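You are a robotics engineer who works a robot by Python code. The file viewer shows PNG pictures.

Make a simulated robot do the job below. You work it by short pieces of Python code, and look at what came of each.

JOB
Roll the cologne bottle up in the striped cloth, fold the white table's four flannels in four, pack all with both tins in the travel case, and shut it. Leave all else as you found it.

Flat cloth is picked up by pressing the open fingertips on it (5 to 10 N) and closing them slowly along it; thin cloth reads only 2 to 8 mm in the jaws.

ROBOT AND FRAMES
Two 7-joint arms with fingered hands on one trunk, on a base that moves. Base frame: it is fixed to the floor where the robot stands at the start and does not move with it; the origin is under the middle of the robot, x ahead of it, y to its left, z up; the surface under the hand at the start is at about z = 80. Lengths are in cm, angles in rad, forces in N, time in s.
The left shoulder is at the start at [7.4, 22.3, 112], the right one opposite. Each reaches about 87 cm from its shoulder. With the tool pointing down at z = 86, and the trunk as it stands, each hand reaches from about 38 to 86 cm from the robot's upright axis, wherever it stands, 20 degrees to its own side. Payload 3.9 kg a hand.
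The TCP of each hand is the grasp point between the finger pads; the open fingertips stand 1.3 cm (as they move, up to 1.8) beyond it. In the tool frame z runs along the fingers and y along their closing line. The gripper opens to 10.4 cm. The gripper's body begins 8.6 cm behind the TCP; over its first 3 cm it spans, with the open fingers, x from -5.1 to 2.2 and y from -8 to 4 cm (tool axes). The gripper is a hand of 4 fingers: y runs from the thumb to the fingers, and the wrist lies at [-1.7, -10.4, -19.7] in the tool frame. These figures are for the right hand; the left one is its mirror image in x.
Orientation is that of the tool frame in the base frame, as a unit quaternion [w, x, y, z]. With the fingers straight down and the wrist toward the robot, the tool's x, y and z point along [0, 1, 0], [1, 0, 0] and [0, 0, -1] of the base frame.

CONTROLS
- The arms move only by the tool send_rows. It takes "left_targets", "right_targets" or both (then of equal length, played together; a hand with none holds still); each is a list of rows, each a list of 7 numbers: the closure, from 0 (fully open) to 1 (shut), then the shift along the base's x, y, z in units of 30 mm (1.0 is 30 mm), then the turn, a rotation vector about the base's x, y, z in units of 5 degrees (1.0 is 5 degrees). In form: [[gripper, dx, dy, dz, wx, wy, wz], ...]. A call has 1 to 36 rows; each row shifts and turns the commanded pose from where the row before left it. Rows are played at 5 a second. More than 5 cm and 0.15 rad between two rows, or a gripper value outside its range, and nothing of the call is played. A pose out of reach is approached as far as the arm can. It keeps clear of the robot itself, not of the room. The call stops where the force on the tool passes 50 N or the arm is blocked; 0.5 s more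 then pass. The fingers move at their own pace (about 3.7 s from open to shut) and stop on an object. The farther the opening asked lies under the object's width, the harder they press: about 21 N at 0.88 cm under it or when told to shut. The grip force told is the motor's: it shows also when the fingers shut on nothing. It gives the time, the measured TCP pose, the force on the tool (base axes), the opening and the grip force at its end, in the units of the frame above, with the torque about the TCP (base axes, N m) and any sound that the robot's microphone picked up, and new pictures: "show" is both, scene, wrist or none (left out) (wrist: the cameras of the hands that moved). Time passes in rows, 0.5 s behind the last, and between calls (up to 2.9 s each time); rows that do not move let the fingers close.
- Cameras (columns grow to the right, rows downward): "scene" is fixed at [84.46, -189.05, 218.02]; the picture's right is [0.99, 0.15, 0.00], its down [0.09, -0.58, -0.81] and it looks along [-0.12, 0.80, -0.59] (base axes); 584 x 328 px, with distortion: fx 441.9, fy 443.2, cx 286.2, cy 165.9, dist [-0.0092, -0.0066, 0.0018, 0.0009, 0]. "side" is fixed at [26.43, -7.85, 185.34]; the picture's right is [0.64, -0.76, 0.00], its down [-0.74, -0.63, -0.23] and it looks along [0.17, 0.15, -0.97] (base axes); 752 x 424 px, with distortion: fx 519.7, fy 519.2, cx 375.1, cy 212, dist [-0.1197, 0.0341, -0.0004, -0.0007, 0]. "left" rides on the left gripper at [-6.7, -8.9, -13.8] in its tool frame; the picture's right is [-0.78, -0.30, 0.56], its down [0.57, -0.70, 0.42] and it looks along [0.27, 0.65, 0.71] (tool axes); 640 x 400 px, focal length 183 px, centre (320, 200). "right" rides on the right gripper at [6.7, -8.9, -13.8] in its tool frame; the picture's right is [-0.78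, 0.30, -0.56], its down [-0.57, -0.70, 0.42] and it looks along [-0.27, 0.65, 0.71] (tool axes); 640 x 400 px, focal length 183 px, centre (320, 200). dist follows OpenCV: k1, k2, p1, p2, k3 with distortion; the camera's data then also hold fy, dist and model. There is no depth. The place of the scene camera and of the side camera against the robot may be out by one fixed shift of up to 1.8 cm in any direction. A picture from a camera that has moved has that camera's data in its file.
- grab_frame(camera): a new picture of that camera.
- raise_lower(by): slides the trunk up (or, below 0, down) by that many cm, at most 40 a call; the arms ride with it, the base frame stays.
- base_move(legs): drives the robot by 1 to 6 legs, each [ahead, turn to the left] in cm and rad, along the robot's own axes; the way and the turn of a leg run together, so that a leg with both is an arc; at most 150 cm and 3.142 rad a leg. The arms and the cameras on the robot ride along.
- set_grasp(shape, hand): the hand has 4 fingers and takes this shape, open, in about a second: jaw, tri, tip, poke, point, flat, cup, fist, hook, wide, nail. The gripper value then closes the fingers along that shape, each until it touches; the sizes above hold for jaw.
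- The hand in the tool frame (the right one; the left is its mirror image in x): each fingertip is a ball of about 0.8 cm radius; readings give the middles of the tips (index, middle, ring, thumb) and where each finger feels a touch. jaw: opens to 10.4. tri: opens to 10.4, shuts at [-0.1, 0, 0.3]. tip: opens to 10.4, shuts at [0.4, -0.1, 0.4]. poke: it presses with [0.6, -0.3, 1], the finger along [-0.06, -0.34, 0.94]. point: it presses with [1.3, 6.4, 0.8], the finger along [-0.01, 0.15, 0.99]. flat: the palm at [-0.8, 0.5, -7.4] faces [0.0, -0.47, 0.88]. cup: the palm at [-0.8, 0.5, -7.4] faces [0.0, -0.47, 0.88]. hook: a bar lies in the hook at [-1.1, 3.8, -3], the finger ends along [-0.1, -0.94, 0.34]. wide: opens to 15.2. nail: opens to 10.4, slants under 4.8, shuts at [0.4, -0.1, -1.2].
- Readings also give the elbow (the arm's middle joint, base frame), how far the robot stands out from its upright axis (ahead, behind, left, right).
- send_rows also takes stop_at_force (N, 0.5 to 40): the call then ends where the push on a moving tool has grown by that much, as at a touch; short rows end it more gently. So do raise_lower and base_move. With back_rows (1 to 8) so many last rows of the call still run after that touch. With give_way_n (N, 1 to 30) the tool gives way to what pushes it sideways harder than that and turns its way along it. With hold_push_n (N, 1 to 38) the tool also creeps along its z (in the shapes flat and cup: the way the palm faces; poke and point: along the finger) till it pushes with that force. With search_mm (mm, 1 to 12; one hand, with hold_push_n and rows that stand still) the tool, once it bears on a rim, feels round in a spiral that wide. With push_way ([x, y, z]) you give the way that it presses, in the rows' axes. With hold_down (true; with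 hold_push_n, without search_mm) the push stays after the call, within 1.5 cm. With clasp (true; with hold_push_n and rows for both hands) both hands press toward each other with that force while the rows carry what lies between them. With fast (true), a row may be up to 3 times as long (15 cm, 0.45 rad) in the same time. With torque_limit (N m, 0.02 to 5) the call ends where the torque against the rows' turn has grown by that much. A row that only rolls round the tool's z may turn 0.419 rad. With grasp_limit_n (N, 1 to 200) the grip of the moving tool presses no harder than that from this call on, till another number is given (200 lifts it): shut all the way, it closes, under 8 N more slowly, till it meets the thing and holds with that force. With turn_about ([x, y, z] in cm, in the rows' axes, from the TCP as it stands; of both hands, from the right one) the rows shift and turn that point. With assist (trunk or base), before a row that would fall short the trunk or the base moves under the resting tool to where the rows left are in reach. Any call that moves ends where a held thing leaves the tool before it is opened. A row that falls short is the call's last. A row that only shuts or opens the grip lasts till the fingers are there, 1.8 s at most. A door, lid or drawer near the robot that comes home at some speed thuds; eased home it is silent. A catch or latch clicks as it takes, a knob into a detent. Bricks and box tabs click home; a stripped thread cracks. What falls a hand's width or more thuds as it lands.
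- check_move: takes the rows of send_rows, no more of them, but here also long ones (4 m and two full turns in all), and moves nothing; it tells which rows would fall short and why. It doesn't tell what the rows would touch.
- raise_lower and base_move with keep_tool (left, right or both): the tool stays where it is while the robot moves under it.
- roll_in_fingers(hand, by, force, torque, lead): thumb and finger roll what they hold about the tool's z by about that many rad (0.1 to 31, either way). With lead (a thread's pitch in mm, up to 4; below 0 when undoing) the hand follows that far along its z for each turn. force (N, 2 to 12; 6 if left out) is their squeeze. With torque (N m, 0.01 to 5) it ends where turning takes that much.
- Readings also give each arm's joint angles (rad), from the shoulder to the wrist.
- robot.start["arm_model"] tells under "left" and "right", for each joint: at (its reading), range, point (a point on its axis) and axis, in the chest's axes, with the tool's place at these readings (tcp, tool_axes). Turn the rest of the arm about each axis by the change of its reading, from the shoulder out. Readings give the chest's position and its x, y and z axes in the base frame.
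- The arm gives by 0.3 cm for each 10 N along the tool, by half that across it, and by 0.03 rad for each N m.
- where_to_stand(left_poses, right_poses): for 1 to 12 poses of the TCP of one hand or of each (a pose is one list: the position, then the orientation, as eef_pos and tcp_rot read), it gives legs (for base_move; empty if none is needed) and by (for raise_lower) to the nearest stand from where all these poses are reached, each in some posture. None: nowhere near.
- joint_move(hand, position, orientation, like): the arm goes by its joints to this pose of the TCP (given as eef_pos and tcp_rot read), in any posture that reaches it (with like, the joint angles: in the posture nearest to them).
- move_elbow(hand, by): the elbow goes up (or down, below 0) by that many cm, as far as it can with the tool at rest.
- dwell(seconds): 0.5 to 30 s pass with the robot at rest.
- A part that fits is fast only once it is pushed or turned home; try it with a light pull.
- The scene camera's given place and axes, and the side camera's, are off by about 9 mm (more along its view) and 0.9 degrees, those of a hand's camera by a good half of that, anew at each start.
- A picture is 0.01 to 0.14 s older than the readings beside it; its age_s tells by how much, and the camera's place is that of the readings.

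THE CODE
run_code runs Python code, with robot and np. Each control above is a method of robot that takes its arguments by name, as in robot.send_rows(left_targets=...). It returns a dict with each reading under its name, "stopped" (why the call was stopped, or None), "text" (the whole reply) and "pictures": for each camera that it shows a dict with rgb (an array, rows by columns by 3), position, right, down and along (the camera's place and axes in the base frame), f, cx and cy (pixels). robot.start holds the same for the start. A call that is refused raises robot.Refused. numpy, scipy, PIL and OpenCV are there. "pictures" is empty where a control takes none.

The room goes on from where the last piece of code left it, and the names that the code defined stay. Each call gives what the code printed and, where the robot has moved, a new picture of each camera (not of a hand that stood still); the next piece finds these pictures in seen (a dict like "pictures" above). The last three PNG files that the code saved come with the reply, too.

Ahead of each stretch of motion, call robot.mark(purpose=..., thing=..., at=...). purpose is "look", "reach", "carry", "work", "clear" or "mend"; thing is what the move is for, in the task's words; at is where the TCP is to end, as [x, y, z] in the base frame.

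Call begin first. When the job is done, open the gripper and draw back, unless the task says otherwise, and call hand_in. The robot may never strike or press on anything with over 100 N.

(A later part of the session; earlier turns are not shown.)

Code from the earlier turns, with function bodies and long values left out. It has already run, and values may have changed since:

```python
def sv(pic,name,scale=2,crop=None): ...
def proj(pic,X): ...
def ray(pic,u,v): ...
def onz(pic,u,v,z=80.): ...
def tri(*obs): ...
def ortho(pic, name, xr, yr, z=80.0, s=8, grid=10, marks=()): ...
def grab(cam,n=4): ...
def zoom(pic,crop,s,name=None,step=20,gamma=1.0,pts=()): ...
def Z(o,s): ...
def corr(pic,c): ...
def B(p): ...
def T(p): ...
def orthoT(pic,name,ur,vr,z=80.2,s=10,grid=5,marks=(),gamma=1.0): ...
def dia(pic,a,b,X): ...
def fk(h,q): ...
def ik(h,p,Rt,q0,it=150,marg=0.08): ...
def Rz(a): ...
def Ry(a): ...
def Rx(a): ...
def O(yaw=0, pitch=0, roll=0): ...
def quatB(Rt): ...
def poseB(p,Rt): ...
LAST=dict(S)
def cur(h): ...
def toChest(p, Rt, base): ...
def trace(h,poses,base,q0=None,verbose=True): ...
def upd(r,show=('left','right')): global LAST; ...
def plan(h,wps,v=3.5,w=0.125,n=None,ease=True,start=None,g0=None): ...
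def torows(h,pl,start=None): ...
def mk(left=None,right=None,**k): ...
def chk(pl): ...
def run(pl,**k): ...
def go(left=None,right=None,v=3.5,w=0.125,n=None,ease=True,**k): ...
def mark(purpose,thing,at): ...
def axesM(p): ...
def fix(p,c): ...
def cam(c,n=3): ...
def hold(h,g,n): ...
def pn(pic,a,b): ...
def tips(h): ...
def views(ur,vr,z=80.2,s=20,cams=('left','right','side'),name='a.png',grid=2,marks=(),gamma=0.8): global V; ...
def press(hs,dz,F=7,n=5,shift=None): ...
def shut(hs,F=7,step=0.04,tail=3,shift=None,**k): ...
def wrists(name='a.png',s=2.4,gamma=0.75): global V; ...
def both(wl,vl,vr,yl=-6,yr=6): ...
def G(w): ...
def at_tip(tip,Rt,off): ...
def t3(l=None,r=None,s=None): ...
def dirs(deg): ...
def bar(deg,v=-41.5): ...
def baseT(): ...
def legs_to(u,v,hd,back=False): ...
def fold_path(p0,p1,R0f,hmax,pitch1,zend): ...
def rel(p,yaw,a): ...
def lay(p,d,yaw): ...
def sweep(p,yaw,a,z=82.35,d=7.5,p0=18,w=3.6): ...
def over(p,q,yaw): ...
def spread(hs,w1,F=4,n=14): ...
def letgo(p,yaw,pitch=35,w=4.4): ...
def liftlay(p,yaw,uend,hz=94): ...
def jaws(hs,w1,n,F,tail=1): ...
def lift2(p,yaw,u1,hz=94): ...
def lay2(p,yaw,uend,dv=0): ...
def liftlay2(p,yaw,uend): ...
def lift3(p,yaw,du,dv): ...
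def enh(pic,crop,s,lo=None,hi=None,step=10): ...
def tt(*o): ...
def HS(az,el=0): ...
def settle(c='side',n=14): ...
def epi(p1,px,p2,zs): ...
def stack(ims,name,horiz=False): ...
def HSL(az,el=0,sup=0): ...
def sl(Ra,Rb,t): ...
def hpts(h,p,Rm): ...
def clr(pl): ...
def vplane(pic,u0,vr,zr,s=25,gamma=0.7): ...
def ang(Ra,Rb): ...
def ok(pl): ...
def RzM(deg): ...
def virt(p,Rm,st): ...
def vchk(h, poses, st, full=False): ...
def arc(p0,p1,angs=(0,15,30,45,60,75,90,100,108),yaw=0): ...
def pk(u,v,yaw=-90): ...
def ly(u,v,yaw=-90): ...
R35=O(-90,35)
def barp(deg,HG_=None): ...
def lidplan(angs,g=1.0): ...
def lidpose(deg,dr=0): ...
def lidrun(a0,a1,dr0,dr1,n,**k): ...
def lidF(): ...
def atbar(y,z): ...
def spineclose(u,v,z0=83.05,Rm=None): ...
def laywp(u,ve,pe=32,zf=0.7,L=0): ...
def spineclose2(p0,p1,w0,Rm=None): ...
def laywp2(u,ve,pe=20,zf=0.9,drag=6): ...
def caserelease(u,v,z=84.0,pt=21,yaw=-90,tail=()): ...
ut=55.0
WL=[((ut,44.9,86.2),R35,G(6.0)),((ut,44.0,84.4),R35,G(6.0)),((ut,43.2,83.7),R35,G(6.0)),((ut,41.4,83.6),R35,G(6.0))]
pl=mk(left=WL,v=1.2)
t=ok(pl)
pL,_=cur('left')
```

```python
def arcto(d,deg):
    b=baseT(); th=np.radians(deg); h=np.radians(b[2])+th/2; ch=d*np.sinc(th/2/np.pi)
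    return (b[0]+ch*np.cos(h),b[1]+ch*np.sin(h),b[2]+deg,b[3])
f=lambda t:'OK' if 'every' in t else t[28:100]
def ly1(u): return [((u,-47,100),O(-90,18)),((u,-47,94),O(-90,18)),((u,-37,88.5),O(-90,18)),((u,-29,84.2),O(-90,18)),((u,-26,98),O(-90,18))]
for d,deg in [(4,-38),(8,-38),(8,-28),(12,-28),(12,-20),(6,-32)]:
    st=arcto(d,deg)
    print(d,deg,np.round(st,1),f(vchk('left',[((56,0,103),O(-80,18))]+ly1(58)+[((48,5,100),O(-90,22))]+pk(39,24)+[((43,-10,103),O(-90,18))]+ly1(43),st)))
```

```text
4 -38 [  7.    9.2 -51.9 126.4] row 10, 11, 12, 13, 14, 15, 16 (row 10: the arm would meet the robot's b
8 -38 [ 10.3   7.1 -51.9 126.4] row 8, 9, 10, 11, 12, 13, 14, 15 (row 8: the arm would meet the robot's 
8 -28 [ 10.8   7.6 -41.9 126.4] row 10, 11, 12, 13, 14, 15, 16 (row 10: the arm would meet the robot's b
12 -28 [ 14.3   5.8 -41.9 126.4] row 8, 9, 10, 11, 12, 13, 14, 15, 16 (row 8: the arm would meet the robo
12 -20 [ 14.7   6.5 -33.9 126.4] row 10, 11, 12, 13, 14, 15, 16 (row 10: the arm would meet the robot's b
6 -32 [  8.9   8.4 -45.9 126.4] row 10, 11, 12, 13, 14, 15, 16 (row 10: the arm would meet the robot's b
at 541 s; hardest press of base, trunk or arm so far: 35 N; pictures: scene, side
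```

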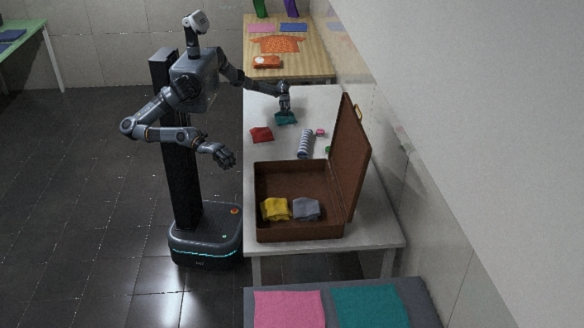

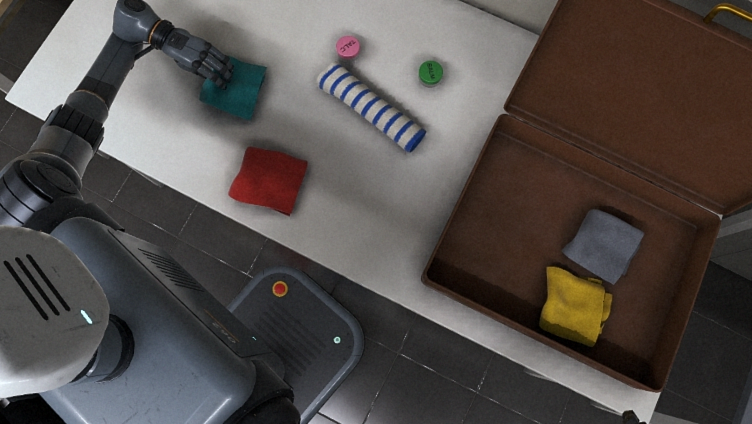

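```python
WL=[((55,39.3,86.5),O(-90,30),1),((55,36,93.5),O(-90,24),1),((56,25,100),O(-84,20),1),((59,6,103),O(-70,18),1),((60,-7,103),O(-62,18),1)]
pl=mk(left=WL,v=3.6)
t=ok(pl); print(len(pl['left']),t)
if 'every row' in t:
    mark('carry','teal flannel',(58,-29,84.2))
    r=run(pl)
    upd(robot.base_move(legs=[[6,float(np.radians(-32))]]))
    print(baseT())
    settle('left')
    sd=cam('side',3); pl_=cam('left',5); sc=cam('scene',3)
    stack([zoom(pl_,(250,170,430,340),6,gamma=0.6),zoom(sc,(255,140,325,220),11,gamma=0.7)],'b.png',True)
```

```text
19 every row is in reach
t 544.9 stopped: None
  left [ 59.97  -7.01 102.93] z [ 0.14 -0.27 -0.95] y [ 0.45 -0.84  0.3 ] F [ 0.43  0.51 -0.3 ] w 0.96 gf 20.9 elb [ 36.29  34.12 105.31]
   > left joints allow a turn about the tool's z of: [6.283, -0.349]
   > hardest press of base, trunk or arm so far: 35 N
t 547.1 stopped: None
  left [ 46.9  -36.84 102.93] z [-0.02 -0.3  -0.95] y [-0.06 -0.95  0.3 ] F [ 0.41  0.42 -0.3 ] w 0.74 gf 21.2 elb [ 48.49  10.65 105.21]
  right [ -5.55 -54.99 110.12] z [ 0.24 -0.57 -0.79] y [ 0.3  -0.73  0.62] F [ 0.05 -0.22  0.1 ] w 3.87 gf 0.1 elb [-27.35  -4.8  112.18]
   > hardest press of base, trunk or arm so far: 35 N
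(8.854561202332022, 8.38628320021191, -45.778907405951436, 126.42)
settle 4 7.2
at 547 s; hardest press of base, trunk or arm so far: 35 N; pictures: scene, right, left, side, b.png
```

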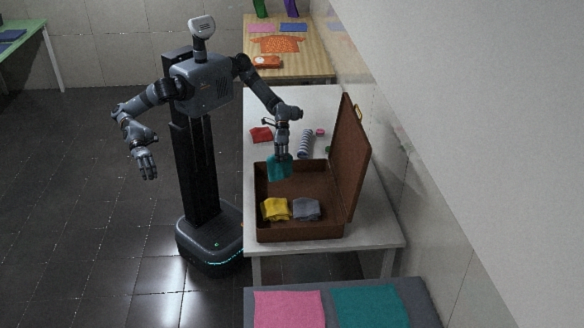

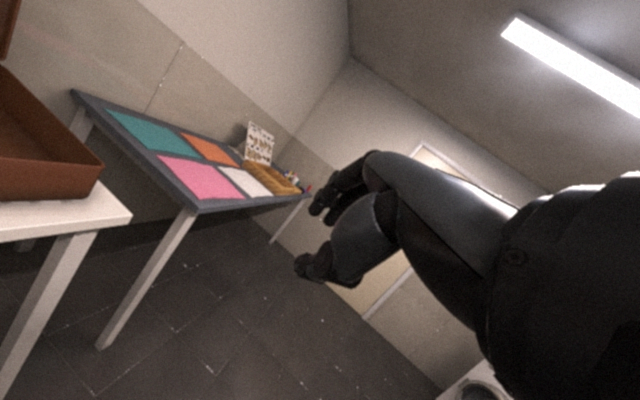

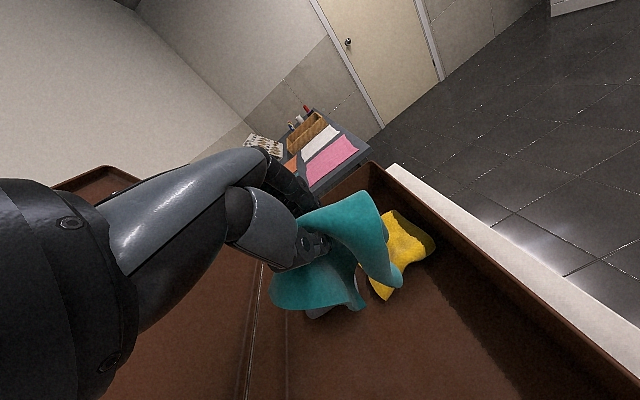

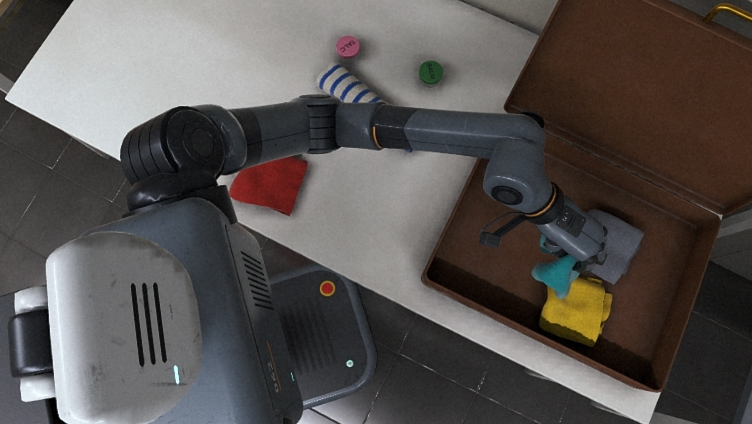

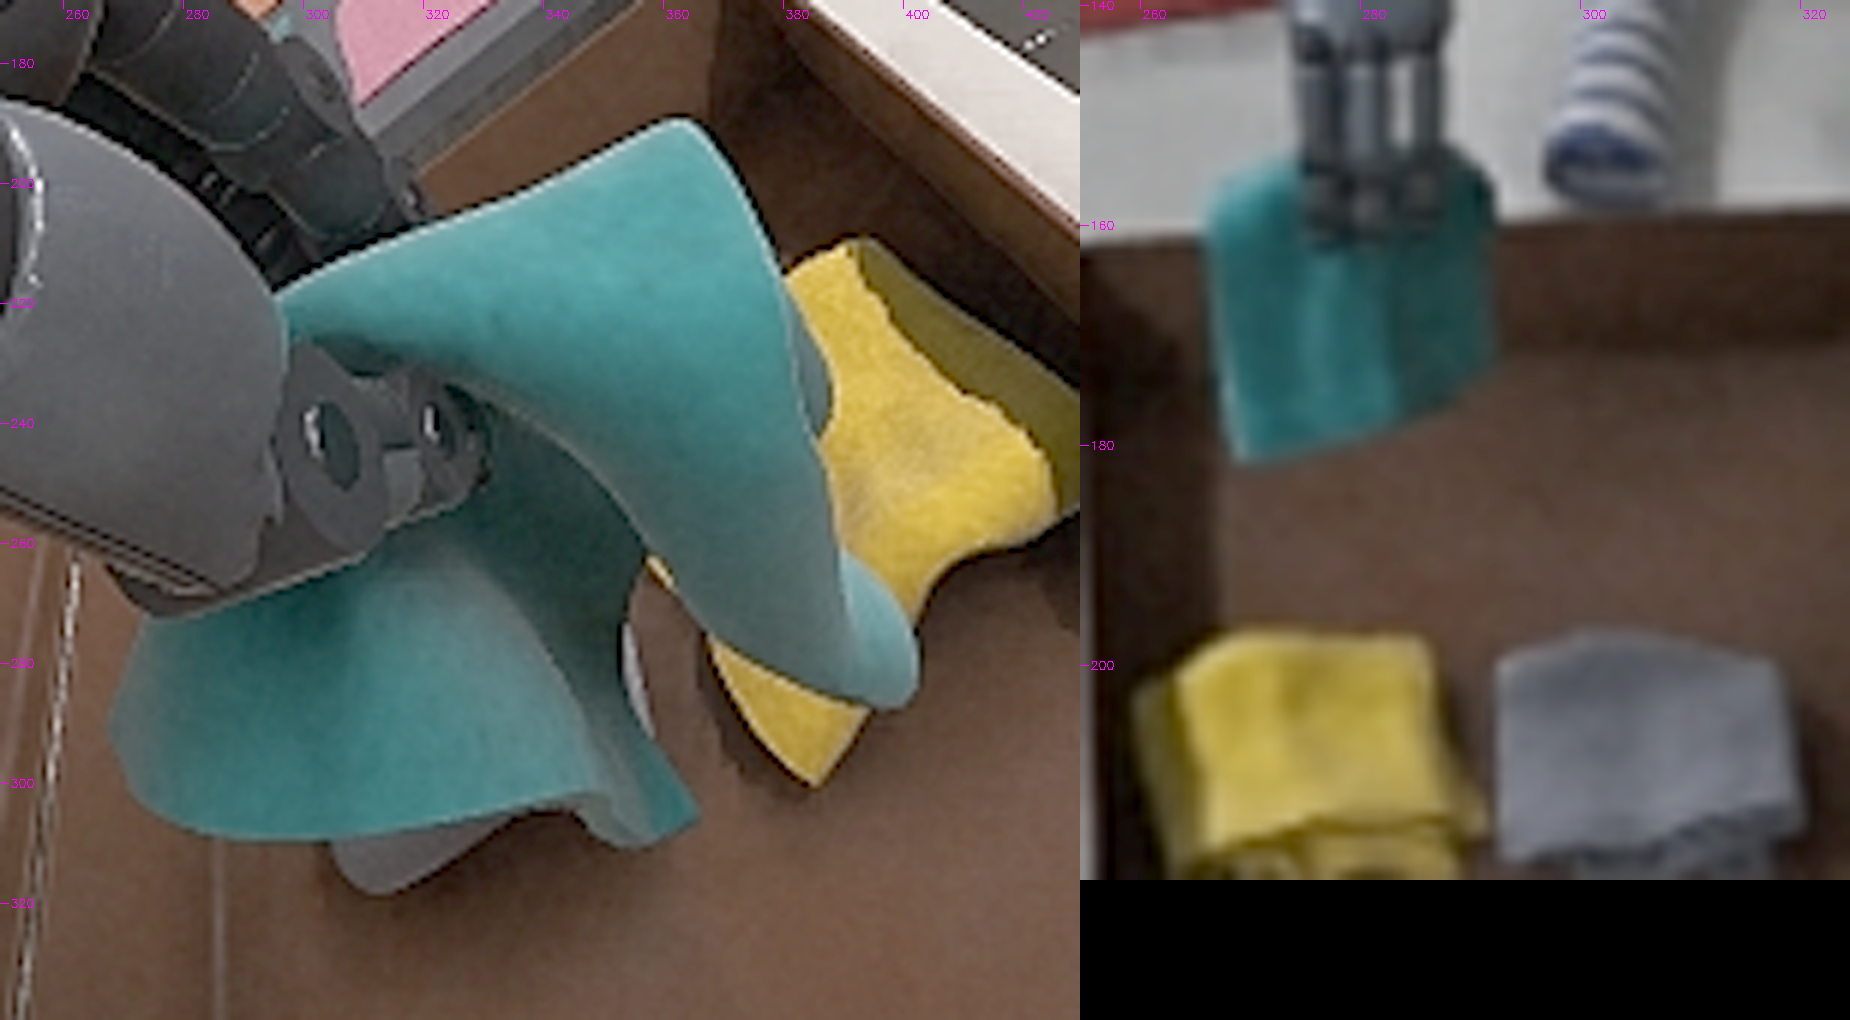

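```python
zoom(sd,(515,215,615,310),10,name='a.png',gamma=0.6)
for q in [(541,244),(541,238),(545,248)]: print(tt((pl_,365,305),(sd,*q)),tt((pl_,354,310),(sd,*q)))
print(tt((pl_,398,286),(sd,533,273)))
WL=[((56,-44,101),O(-92,18),1),((62,-46,96),O(-90,18),1),((62,-41.5,90.8),O(-90,18),1),((57.3,-40.5,90.1),O(-90,18),1),((57.2,-37,88.5),O(-94,18),1),((57.3,-33,86.2),O(-94,18),1),((57.4,-29,84.2),O(-90,18),1)]
x=trace('left',[(w[0],w[1]) for w in WL],baseT())
print(ok(mk(left=WL,v=2)))
```

```text
(array([ 48.84, -33.29,  95.02]), [0.8, 0.8]) (array([ 49.27, -33.11,  95.59]), [0.22, 0.22])
(array([ 48.93, -32.65,  96.25]), [1.32, 1.32]) (array([ 49.66, -32.79,  95.93]), [0.76, 0.76])
(array([ 49.64, -34.85,  92.09]), [0.52, 0.52]) (array([ 49.91, -34.4 ,  93.39]), [0.13, 0.13])
(array([ 44.53, -34.19,  93.51]), [0.04, 0.04])
left [ 56 -44 101] e0.001 [ 1.12  0.65 -1.1   1.1  -1.54  0.52  2.78] elb [ 56.21   6.   119.32] wr [ 58.2  -28.05 116.47]
left [ 62 -46  96] e0.000 [ 1.05  0.41 -0.88  0.67 -1.42  0.56  2.33] elb [ 52.31   2.06 115.48] wr [ 63.67 -29.99 111.47]
left [ 62.  -41.5  90.8] e0.000 [ 0.88  0.49 -0.86  0.82 -1.43  0.51  2.28] elb [ 52.88   6.47 112.11] wr [ 63.67 -25.49 106.27]
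left [ 57.3 -40.5  90.1] e0.000 [ 0.87  0.59 -1.    1.04 -1.56  0.41  2.57] elb [ 54.15   8.67 112.59] wr [ 58.97 -24.49 105.56]
left [ 57.2 -37.   88.5] e0.000 [ 0.75  0.63 -0.93  1.11 -1.48  0.45  2.37] elb [ 53.93  11.86 110.73] wr [ 59.98 -21.15 103.97]
left [ 57.3 -33.   86.2] e0.000 [ 0.63  0.7  -0.89  1.21 -1.46  0.43  2.3 ] elb [ 53.61  15.57 109.38] wr [ 60.08 -17.15 101.67]
left [ 57.4 -29.   84.2] e0.000 [ 0.55  0.8  -0.92  1.32 -1.51  0.33  2.4 ] elb [ 53.79  19.36 109.53] wr [ 59.07 -12.99  99.66]
every row is in reach
at 547 s; hardest press of base, trunk or arm so far: 35 N; pictures: scene, side, a.png
```

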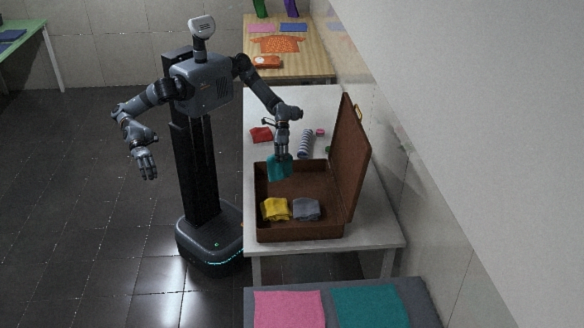

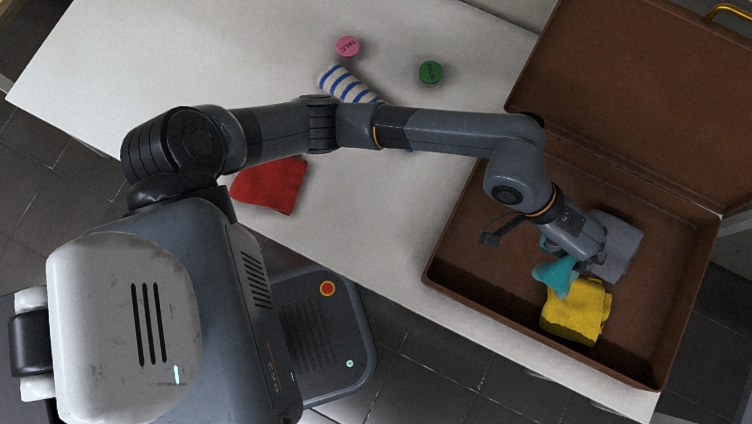

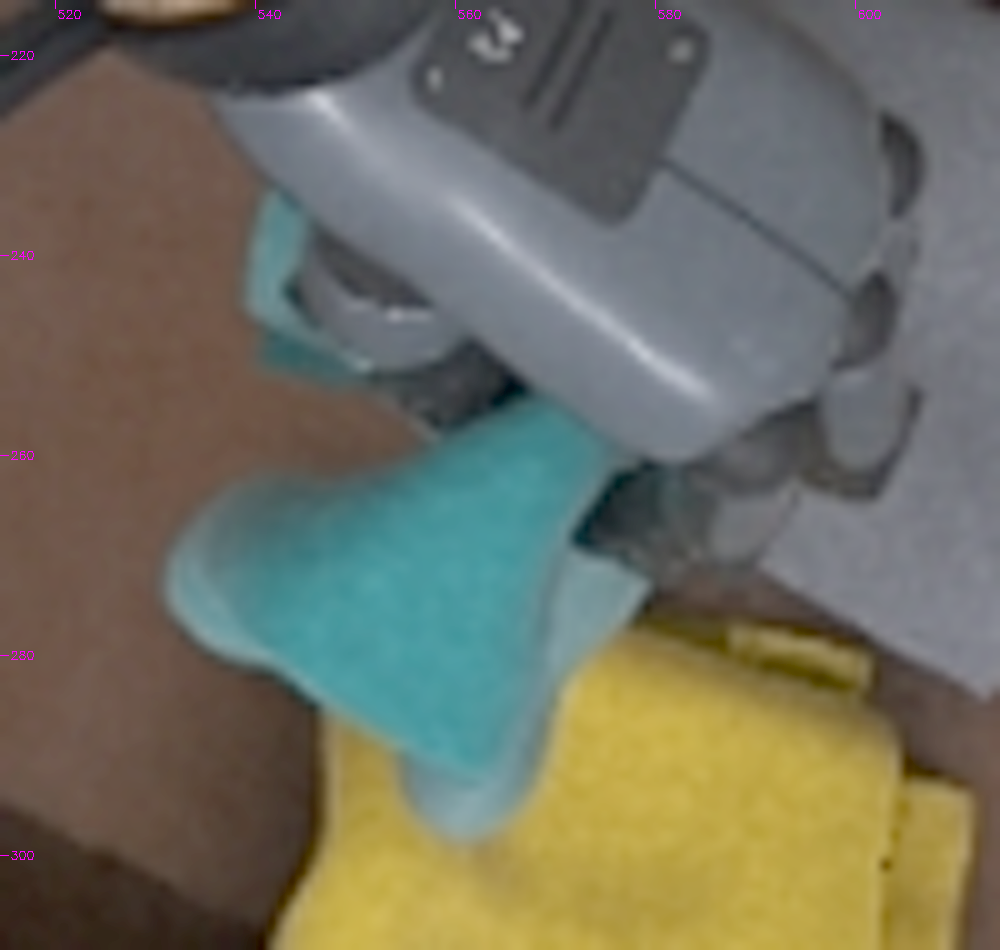

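```python
W1=[((56,-44,101),O(-92,18),1),((62,-45.5,96.5),O(-90,18),1),((62.3,-42.8,93),O(-90,18),1),((62.2,-41.3,90.7),O(-90,18),1),((59.5,-41,90.4),O(-90,18),1),((57,-40.3,90.1),O(-92,18),1),((56.8,-37,88.7),O(-98,18),1)]
pl=mk(left=W1,v=1.7)
t=ok(pl); print(len(pl['left']),t)
if 'every row' in t:
    mark('carry','teal flannel',(57.4,-29,84.2))
    r=run(pl)
    pl_=cam('left',4)
    zoom(pl_,(235,170,425,330),8,name='b.png',gamma=0.5)
    stack([zoom(cam('side',4),(520,170,660,300),7,gamma=0.6),zoom(cam('scene',5),(265,160,335,230),12,gamma=0.7)],'a.png',True)
```

```text
25 every row is in reach
t 552.9 stopped: None
  left [ 56.78 -36.99  88.69] z [-0.05 -0.31 -0.95] y [-0.14 -0.94  0.31] F [ 0.27 -0.17 -0.3 ] w 0.74 gf 20.9 elb [ 46.78   9.91 104.2 ]
   > left joints allow a turn about the tool's z of: [1.047, -0.698]
   > hardest press of base, trunk or arm so far: 35 N
at 553 s; hardest press of base, trunk or arm so far: 35 N; pictures: scene, left, side, b.png, a.png
```

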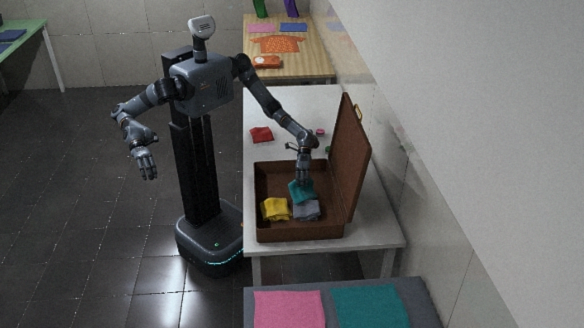

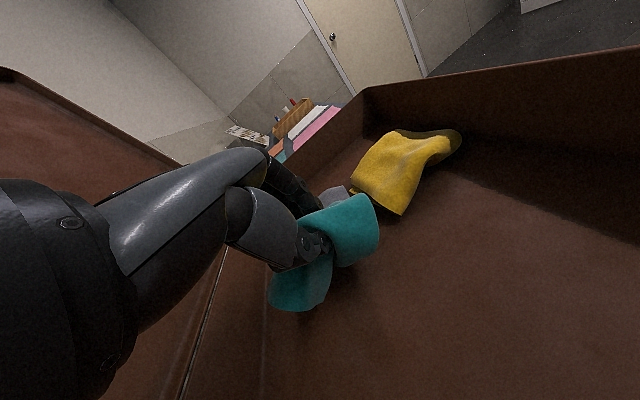

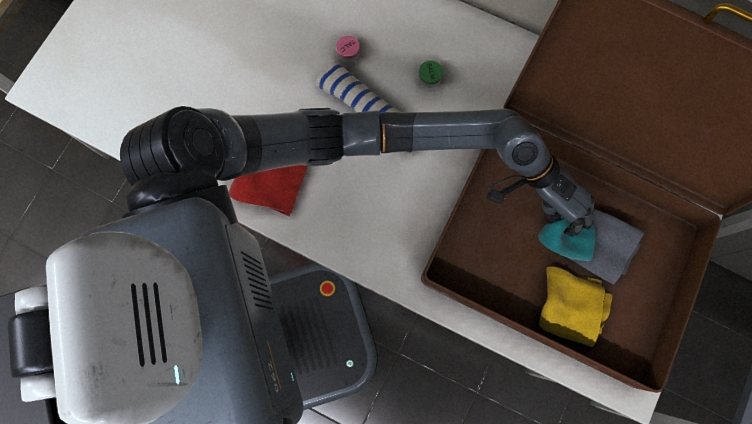

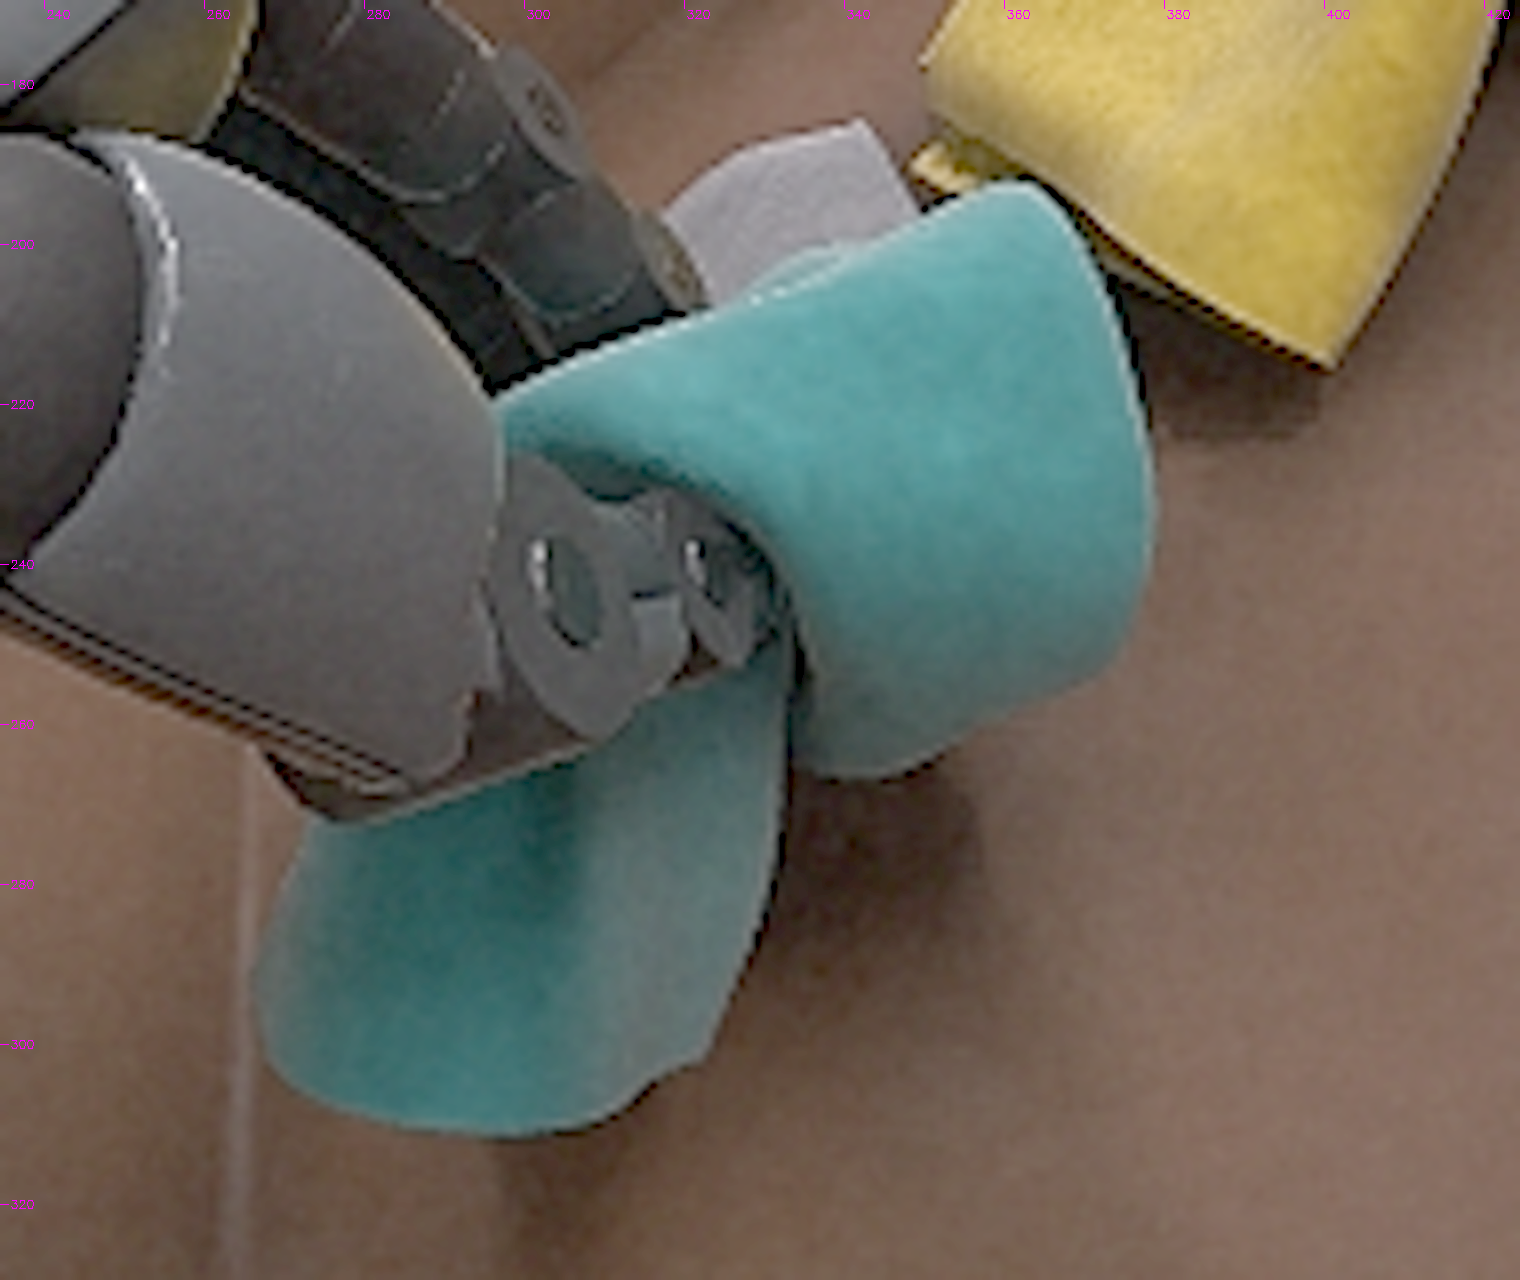

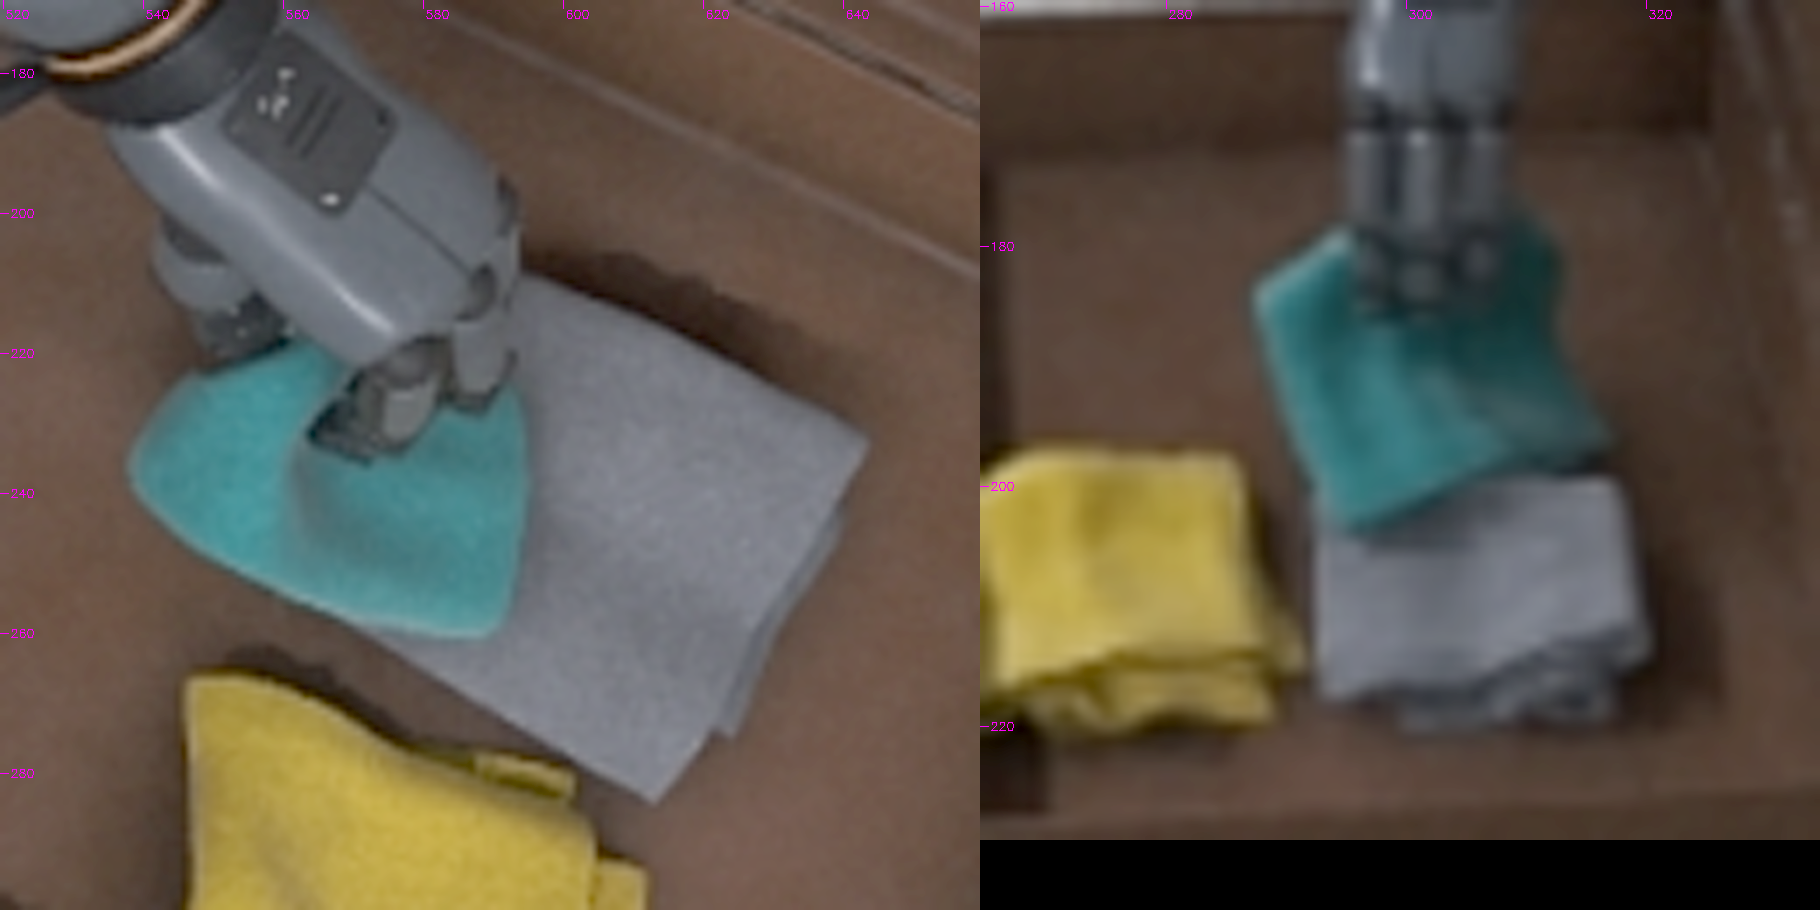

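```python
W2=[((57.4,-33,86.6),O(-99,18),1),((58.0,-28.8,84.3),O(-91,18),1)]
pl=mk(left=W2,v=1.1)
t=ok(pl); print(len(pl['left']),t)
if 'every row' in t:
    r=run(pl,stop_at_force=6)
    pl_=cam('left',4)
    zoom(pl_,(235,170,425,330),8,name='b.png',gamma=0.5)
    stack([zoom(cam('side',4),(470,140,650,300),6,gamma=0.6),zoom(cam('scene',5),(265,150,335,230),11,gamma=0.7)],'a.png',True)
```

```text
11 every row is in reach
t 557.0 stopped: None
  left [ 58.04 -28.79  84.32] z [-0.   -0.31 -0.95] y [-0.02 -0.95  0.31] F [-0.02 -0.51  0.2 ] w 0.74 gf 21.4 elb [ 44.18  17.65 101.  ]
   > left joints allow a turn about the tool's z of: [6.283, -0.698]
   > hardest press of base, trunk or arm so far: 35 N
at 557 s; hardest press of base, trunk or arm so far: 35 N; pictures: scene, left, side, b.png, a.png
```

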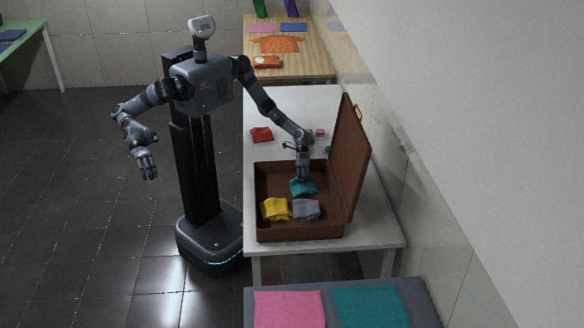

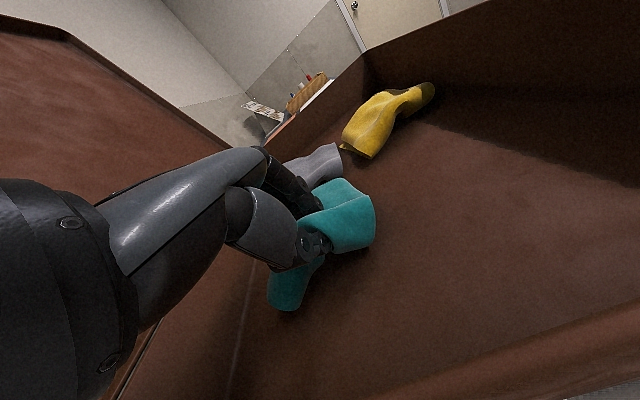

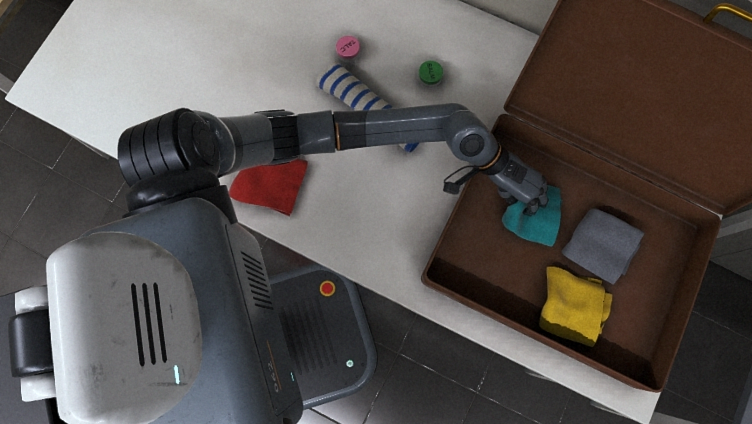

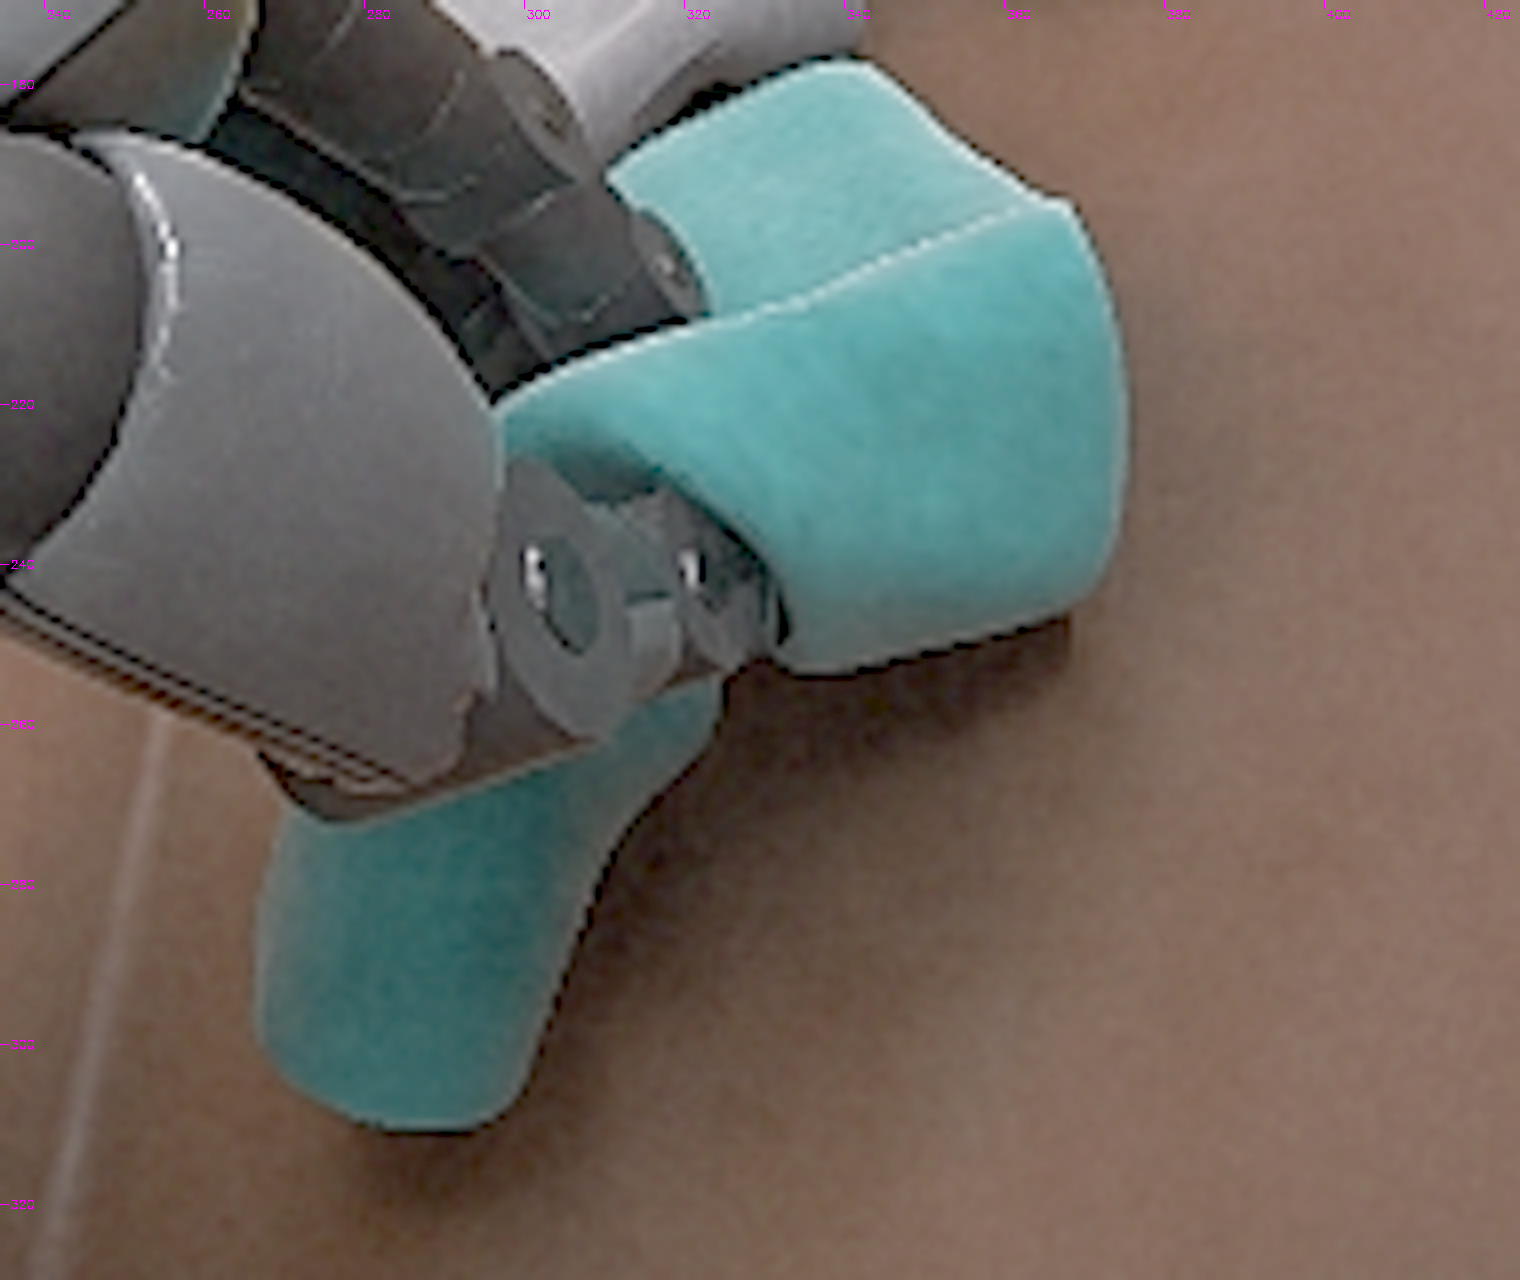

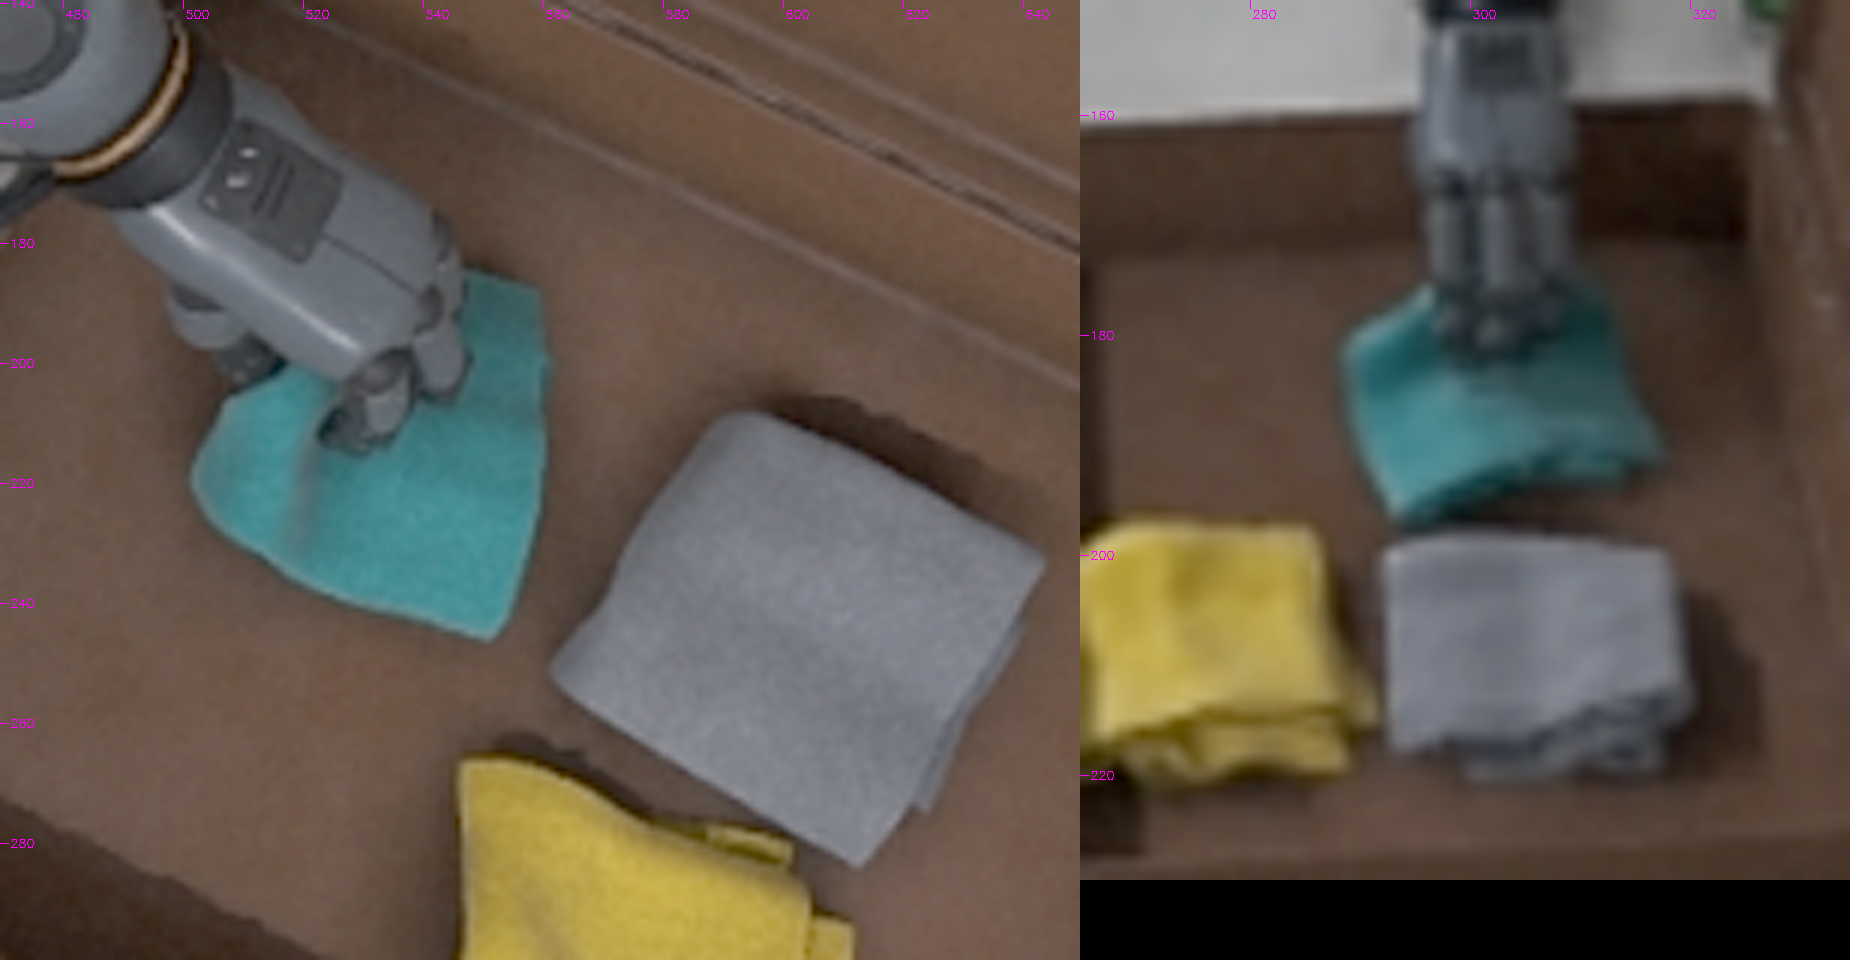

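```python
def caserelease2(u,v,z=84.3,pt=18,yaw=-91):
    seq=[((u,v,z-0.1),G(1.6)),((u,v,z-0.2),G(2.3)),((u,v+0.1,z-0.4),G(2.9)),((u,v+0.2,z-0.6),G(3.5)),((u,v+0.6,z-0.7),G(4.0)),((u,v+1.2,z-0.7),G(4.3)),((u,v+1.8,z-0.4),G(4.3)),((u,v+2.3,z+0.5),G(4.3)),((u,v+2.6,z+1.8),G(4.3)),((u,v+2.8,z+3.8),G(4.3)),((u,v+3,z+6.4),G(4.3)),((u,v+3.4,z+9.2),G(4.3)),((u-0.5,v+4.4,z+12),G(4.4)),((u-1.5,v+6,z+14),G(4.6)),((u-2.5,v+7,z+15),G(4.8))]
    return {'left':[(np.array(p_),O(yaw,pt),g_) for p_,g_ in seq]}
pl=caserelease2(58.0,-28.8)
t=ok(pl); print(t)
mark('clear','teal flannel',pl['left'][-1][0])
r=run(pl)
views((34,72),(-58,-18),z=81.8,s=18,name='a.png',cams=('left','side'))
zoom(cam('scene',5),(250,160,335,235),14,gamma=0.7,name='b.png')
```

```text
every row is in reach
t 560.4 stopped: None
  left [ 55.47 -21.83  99.26] z [-0.01 -0.31 -0.95] y [-0.02 -0.95  0.31] F [-0.17 -0.27 -0.1 ] w 4.67 gf 0.0 elb [ 46.65  24.56 103.3 ]
   > left joints allow a turn about the tool's z of: [6.109, -0.524]
   > hardest press of base, trunk or arm so far: 35 N
at 560 s; hardest press of base, trunk or arm so far: 35 N; pictures: scene, left, side, a.png, b.png
```

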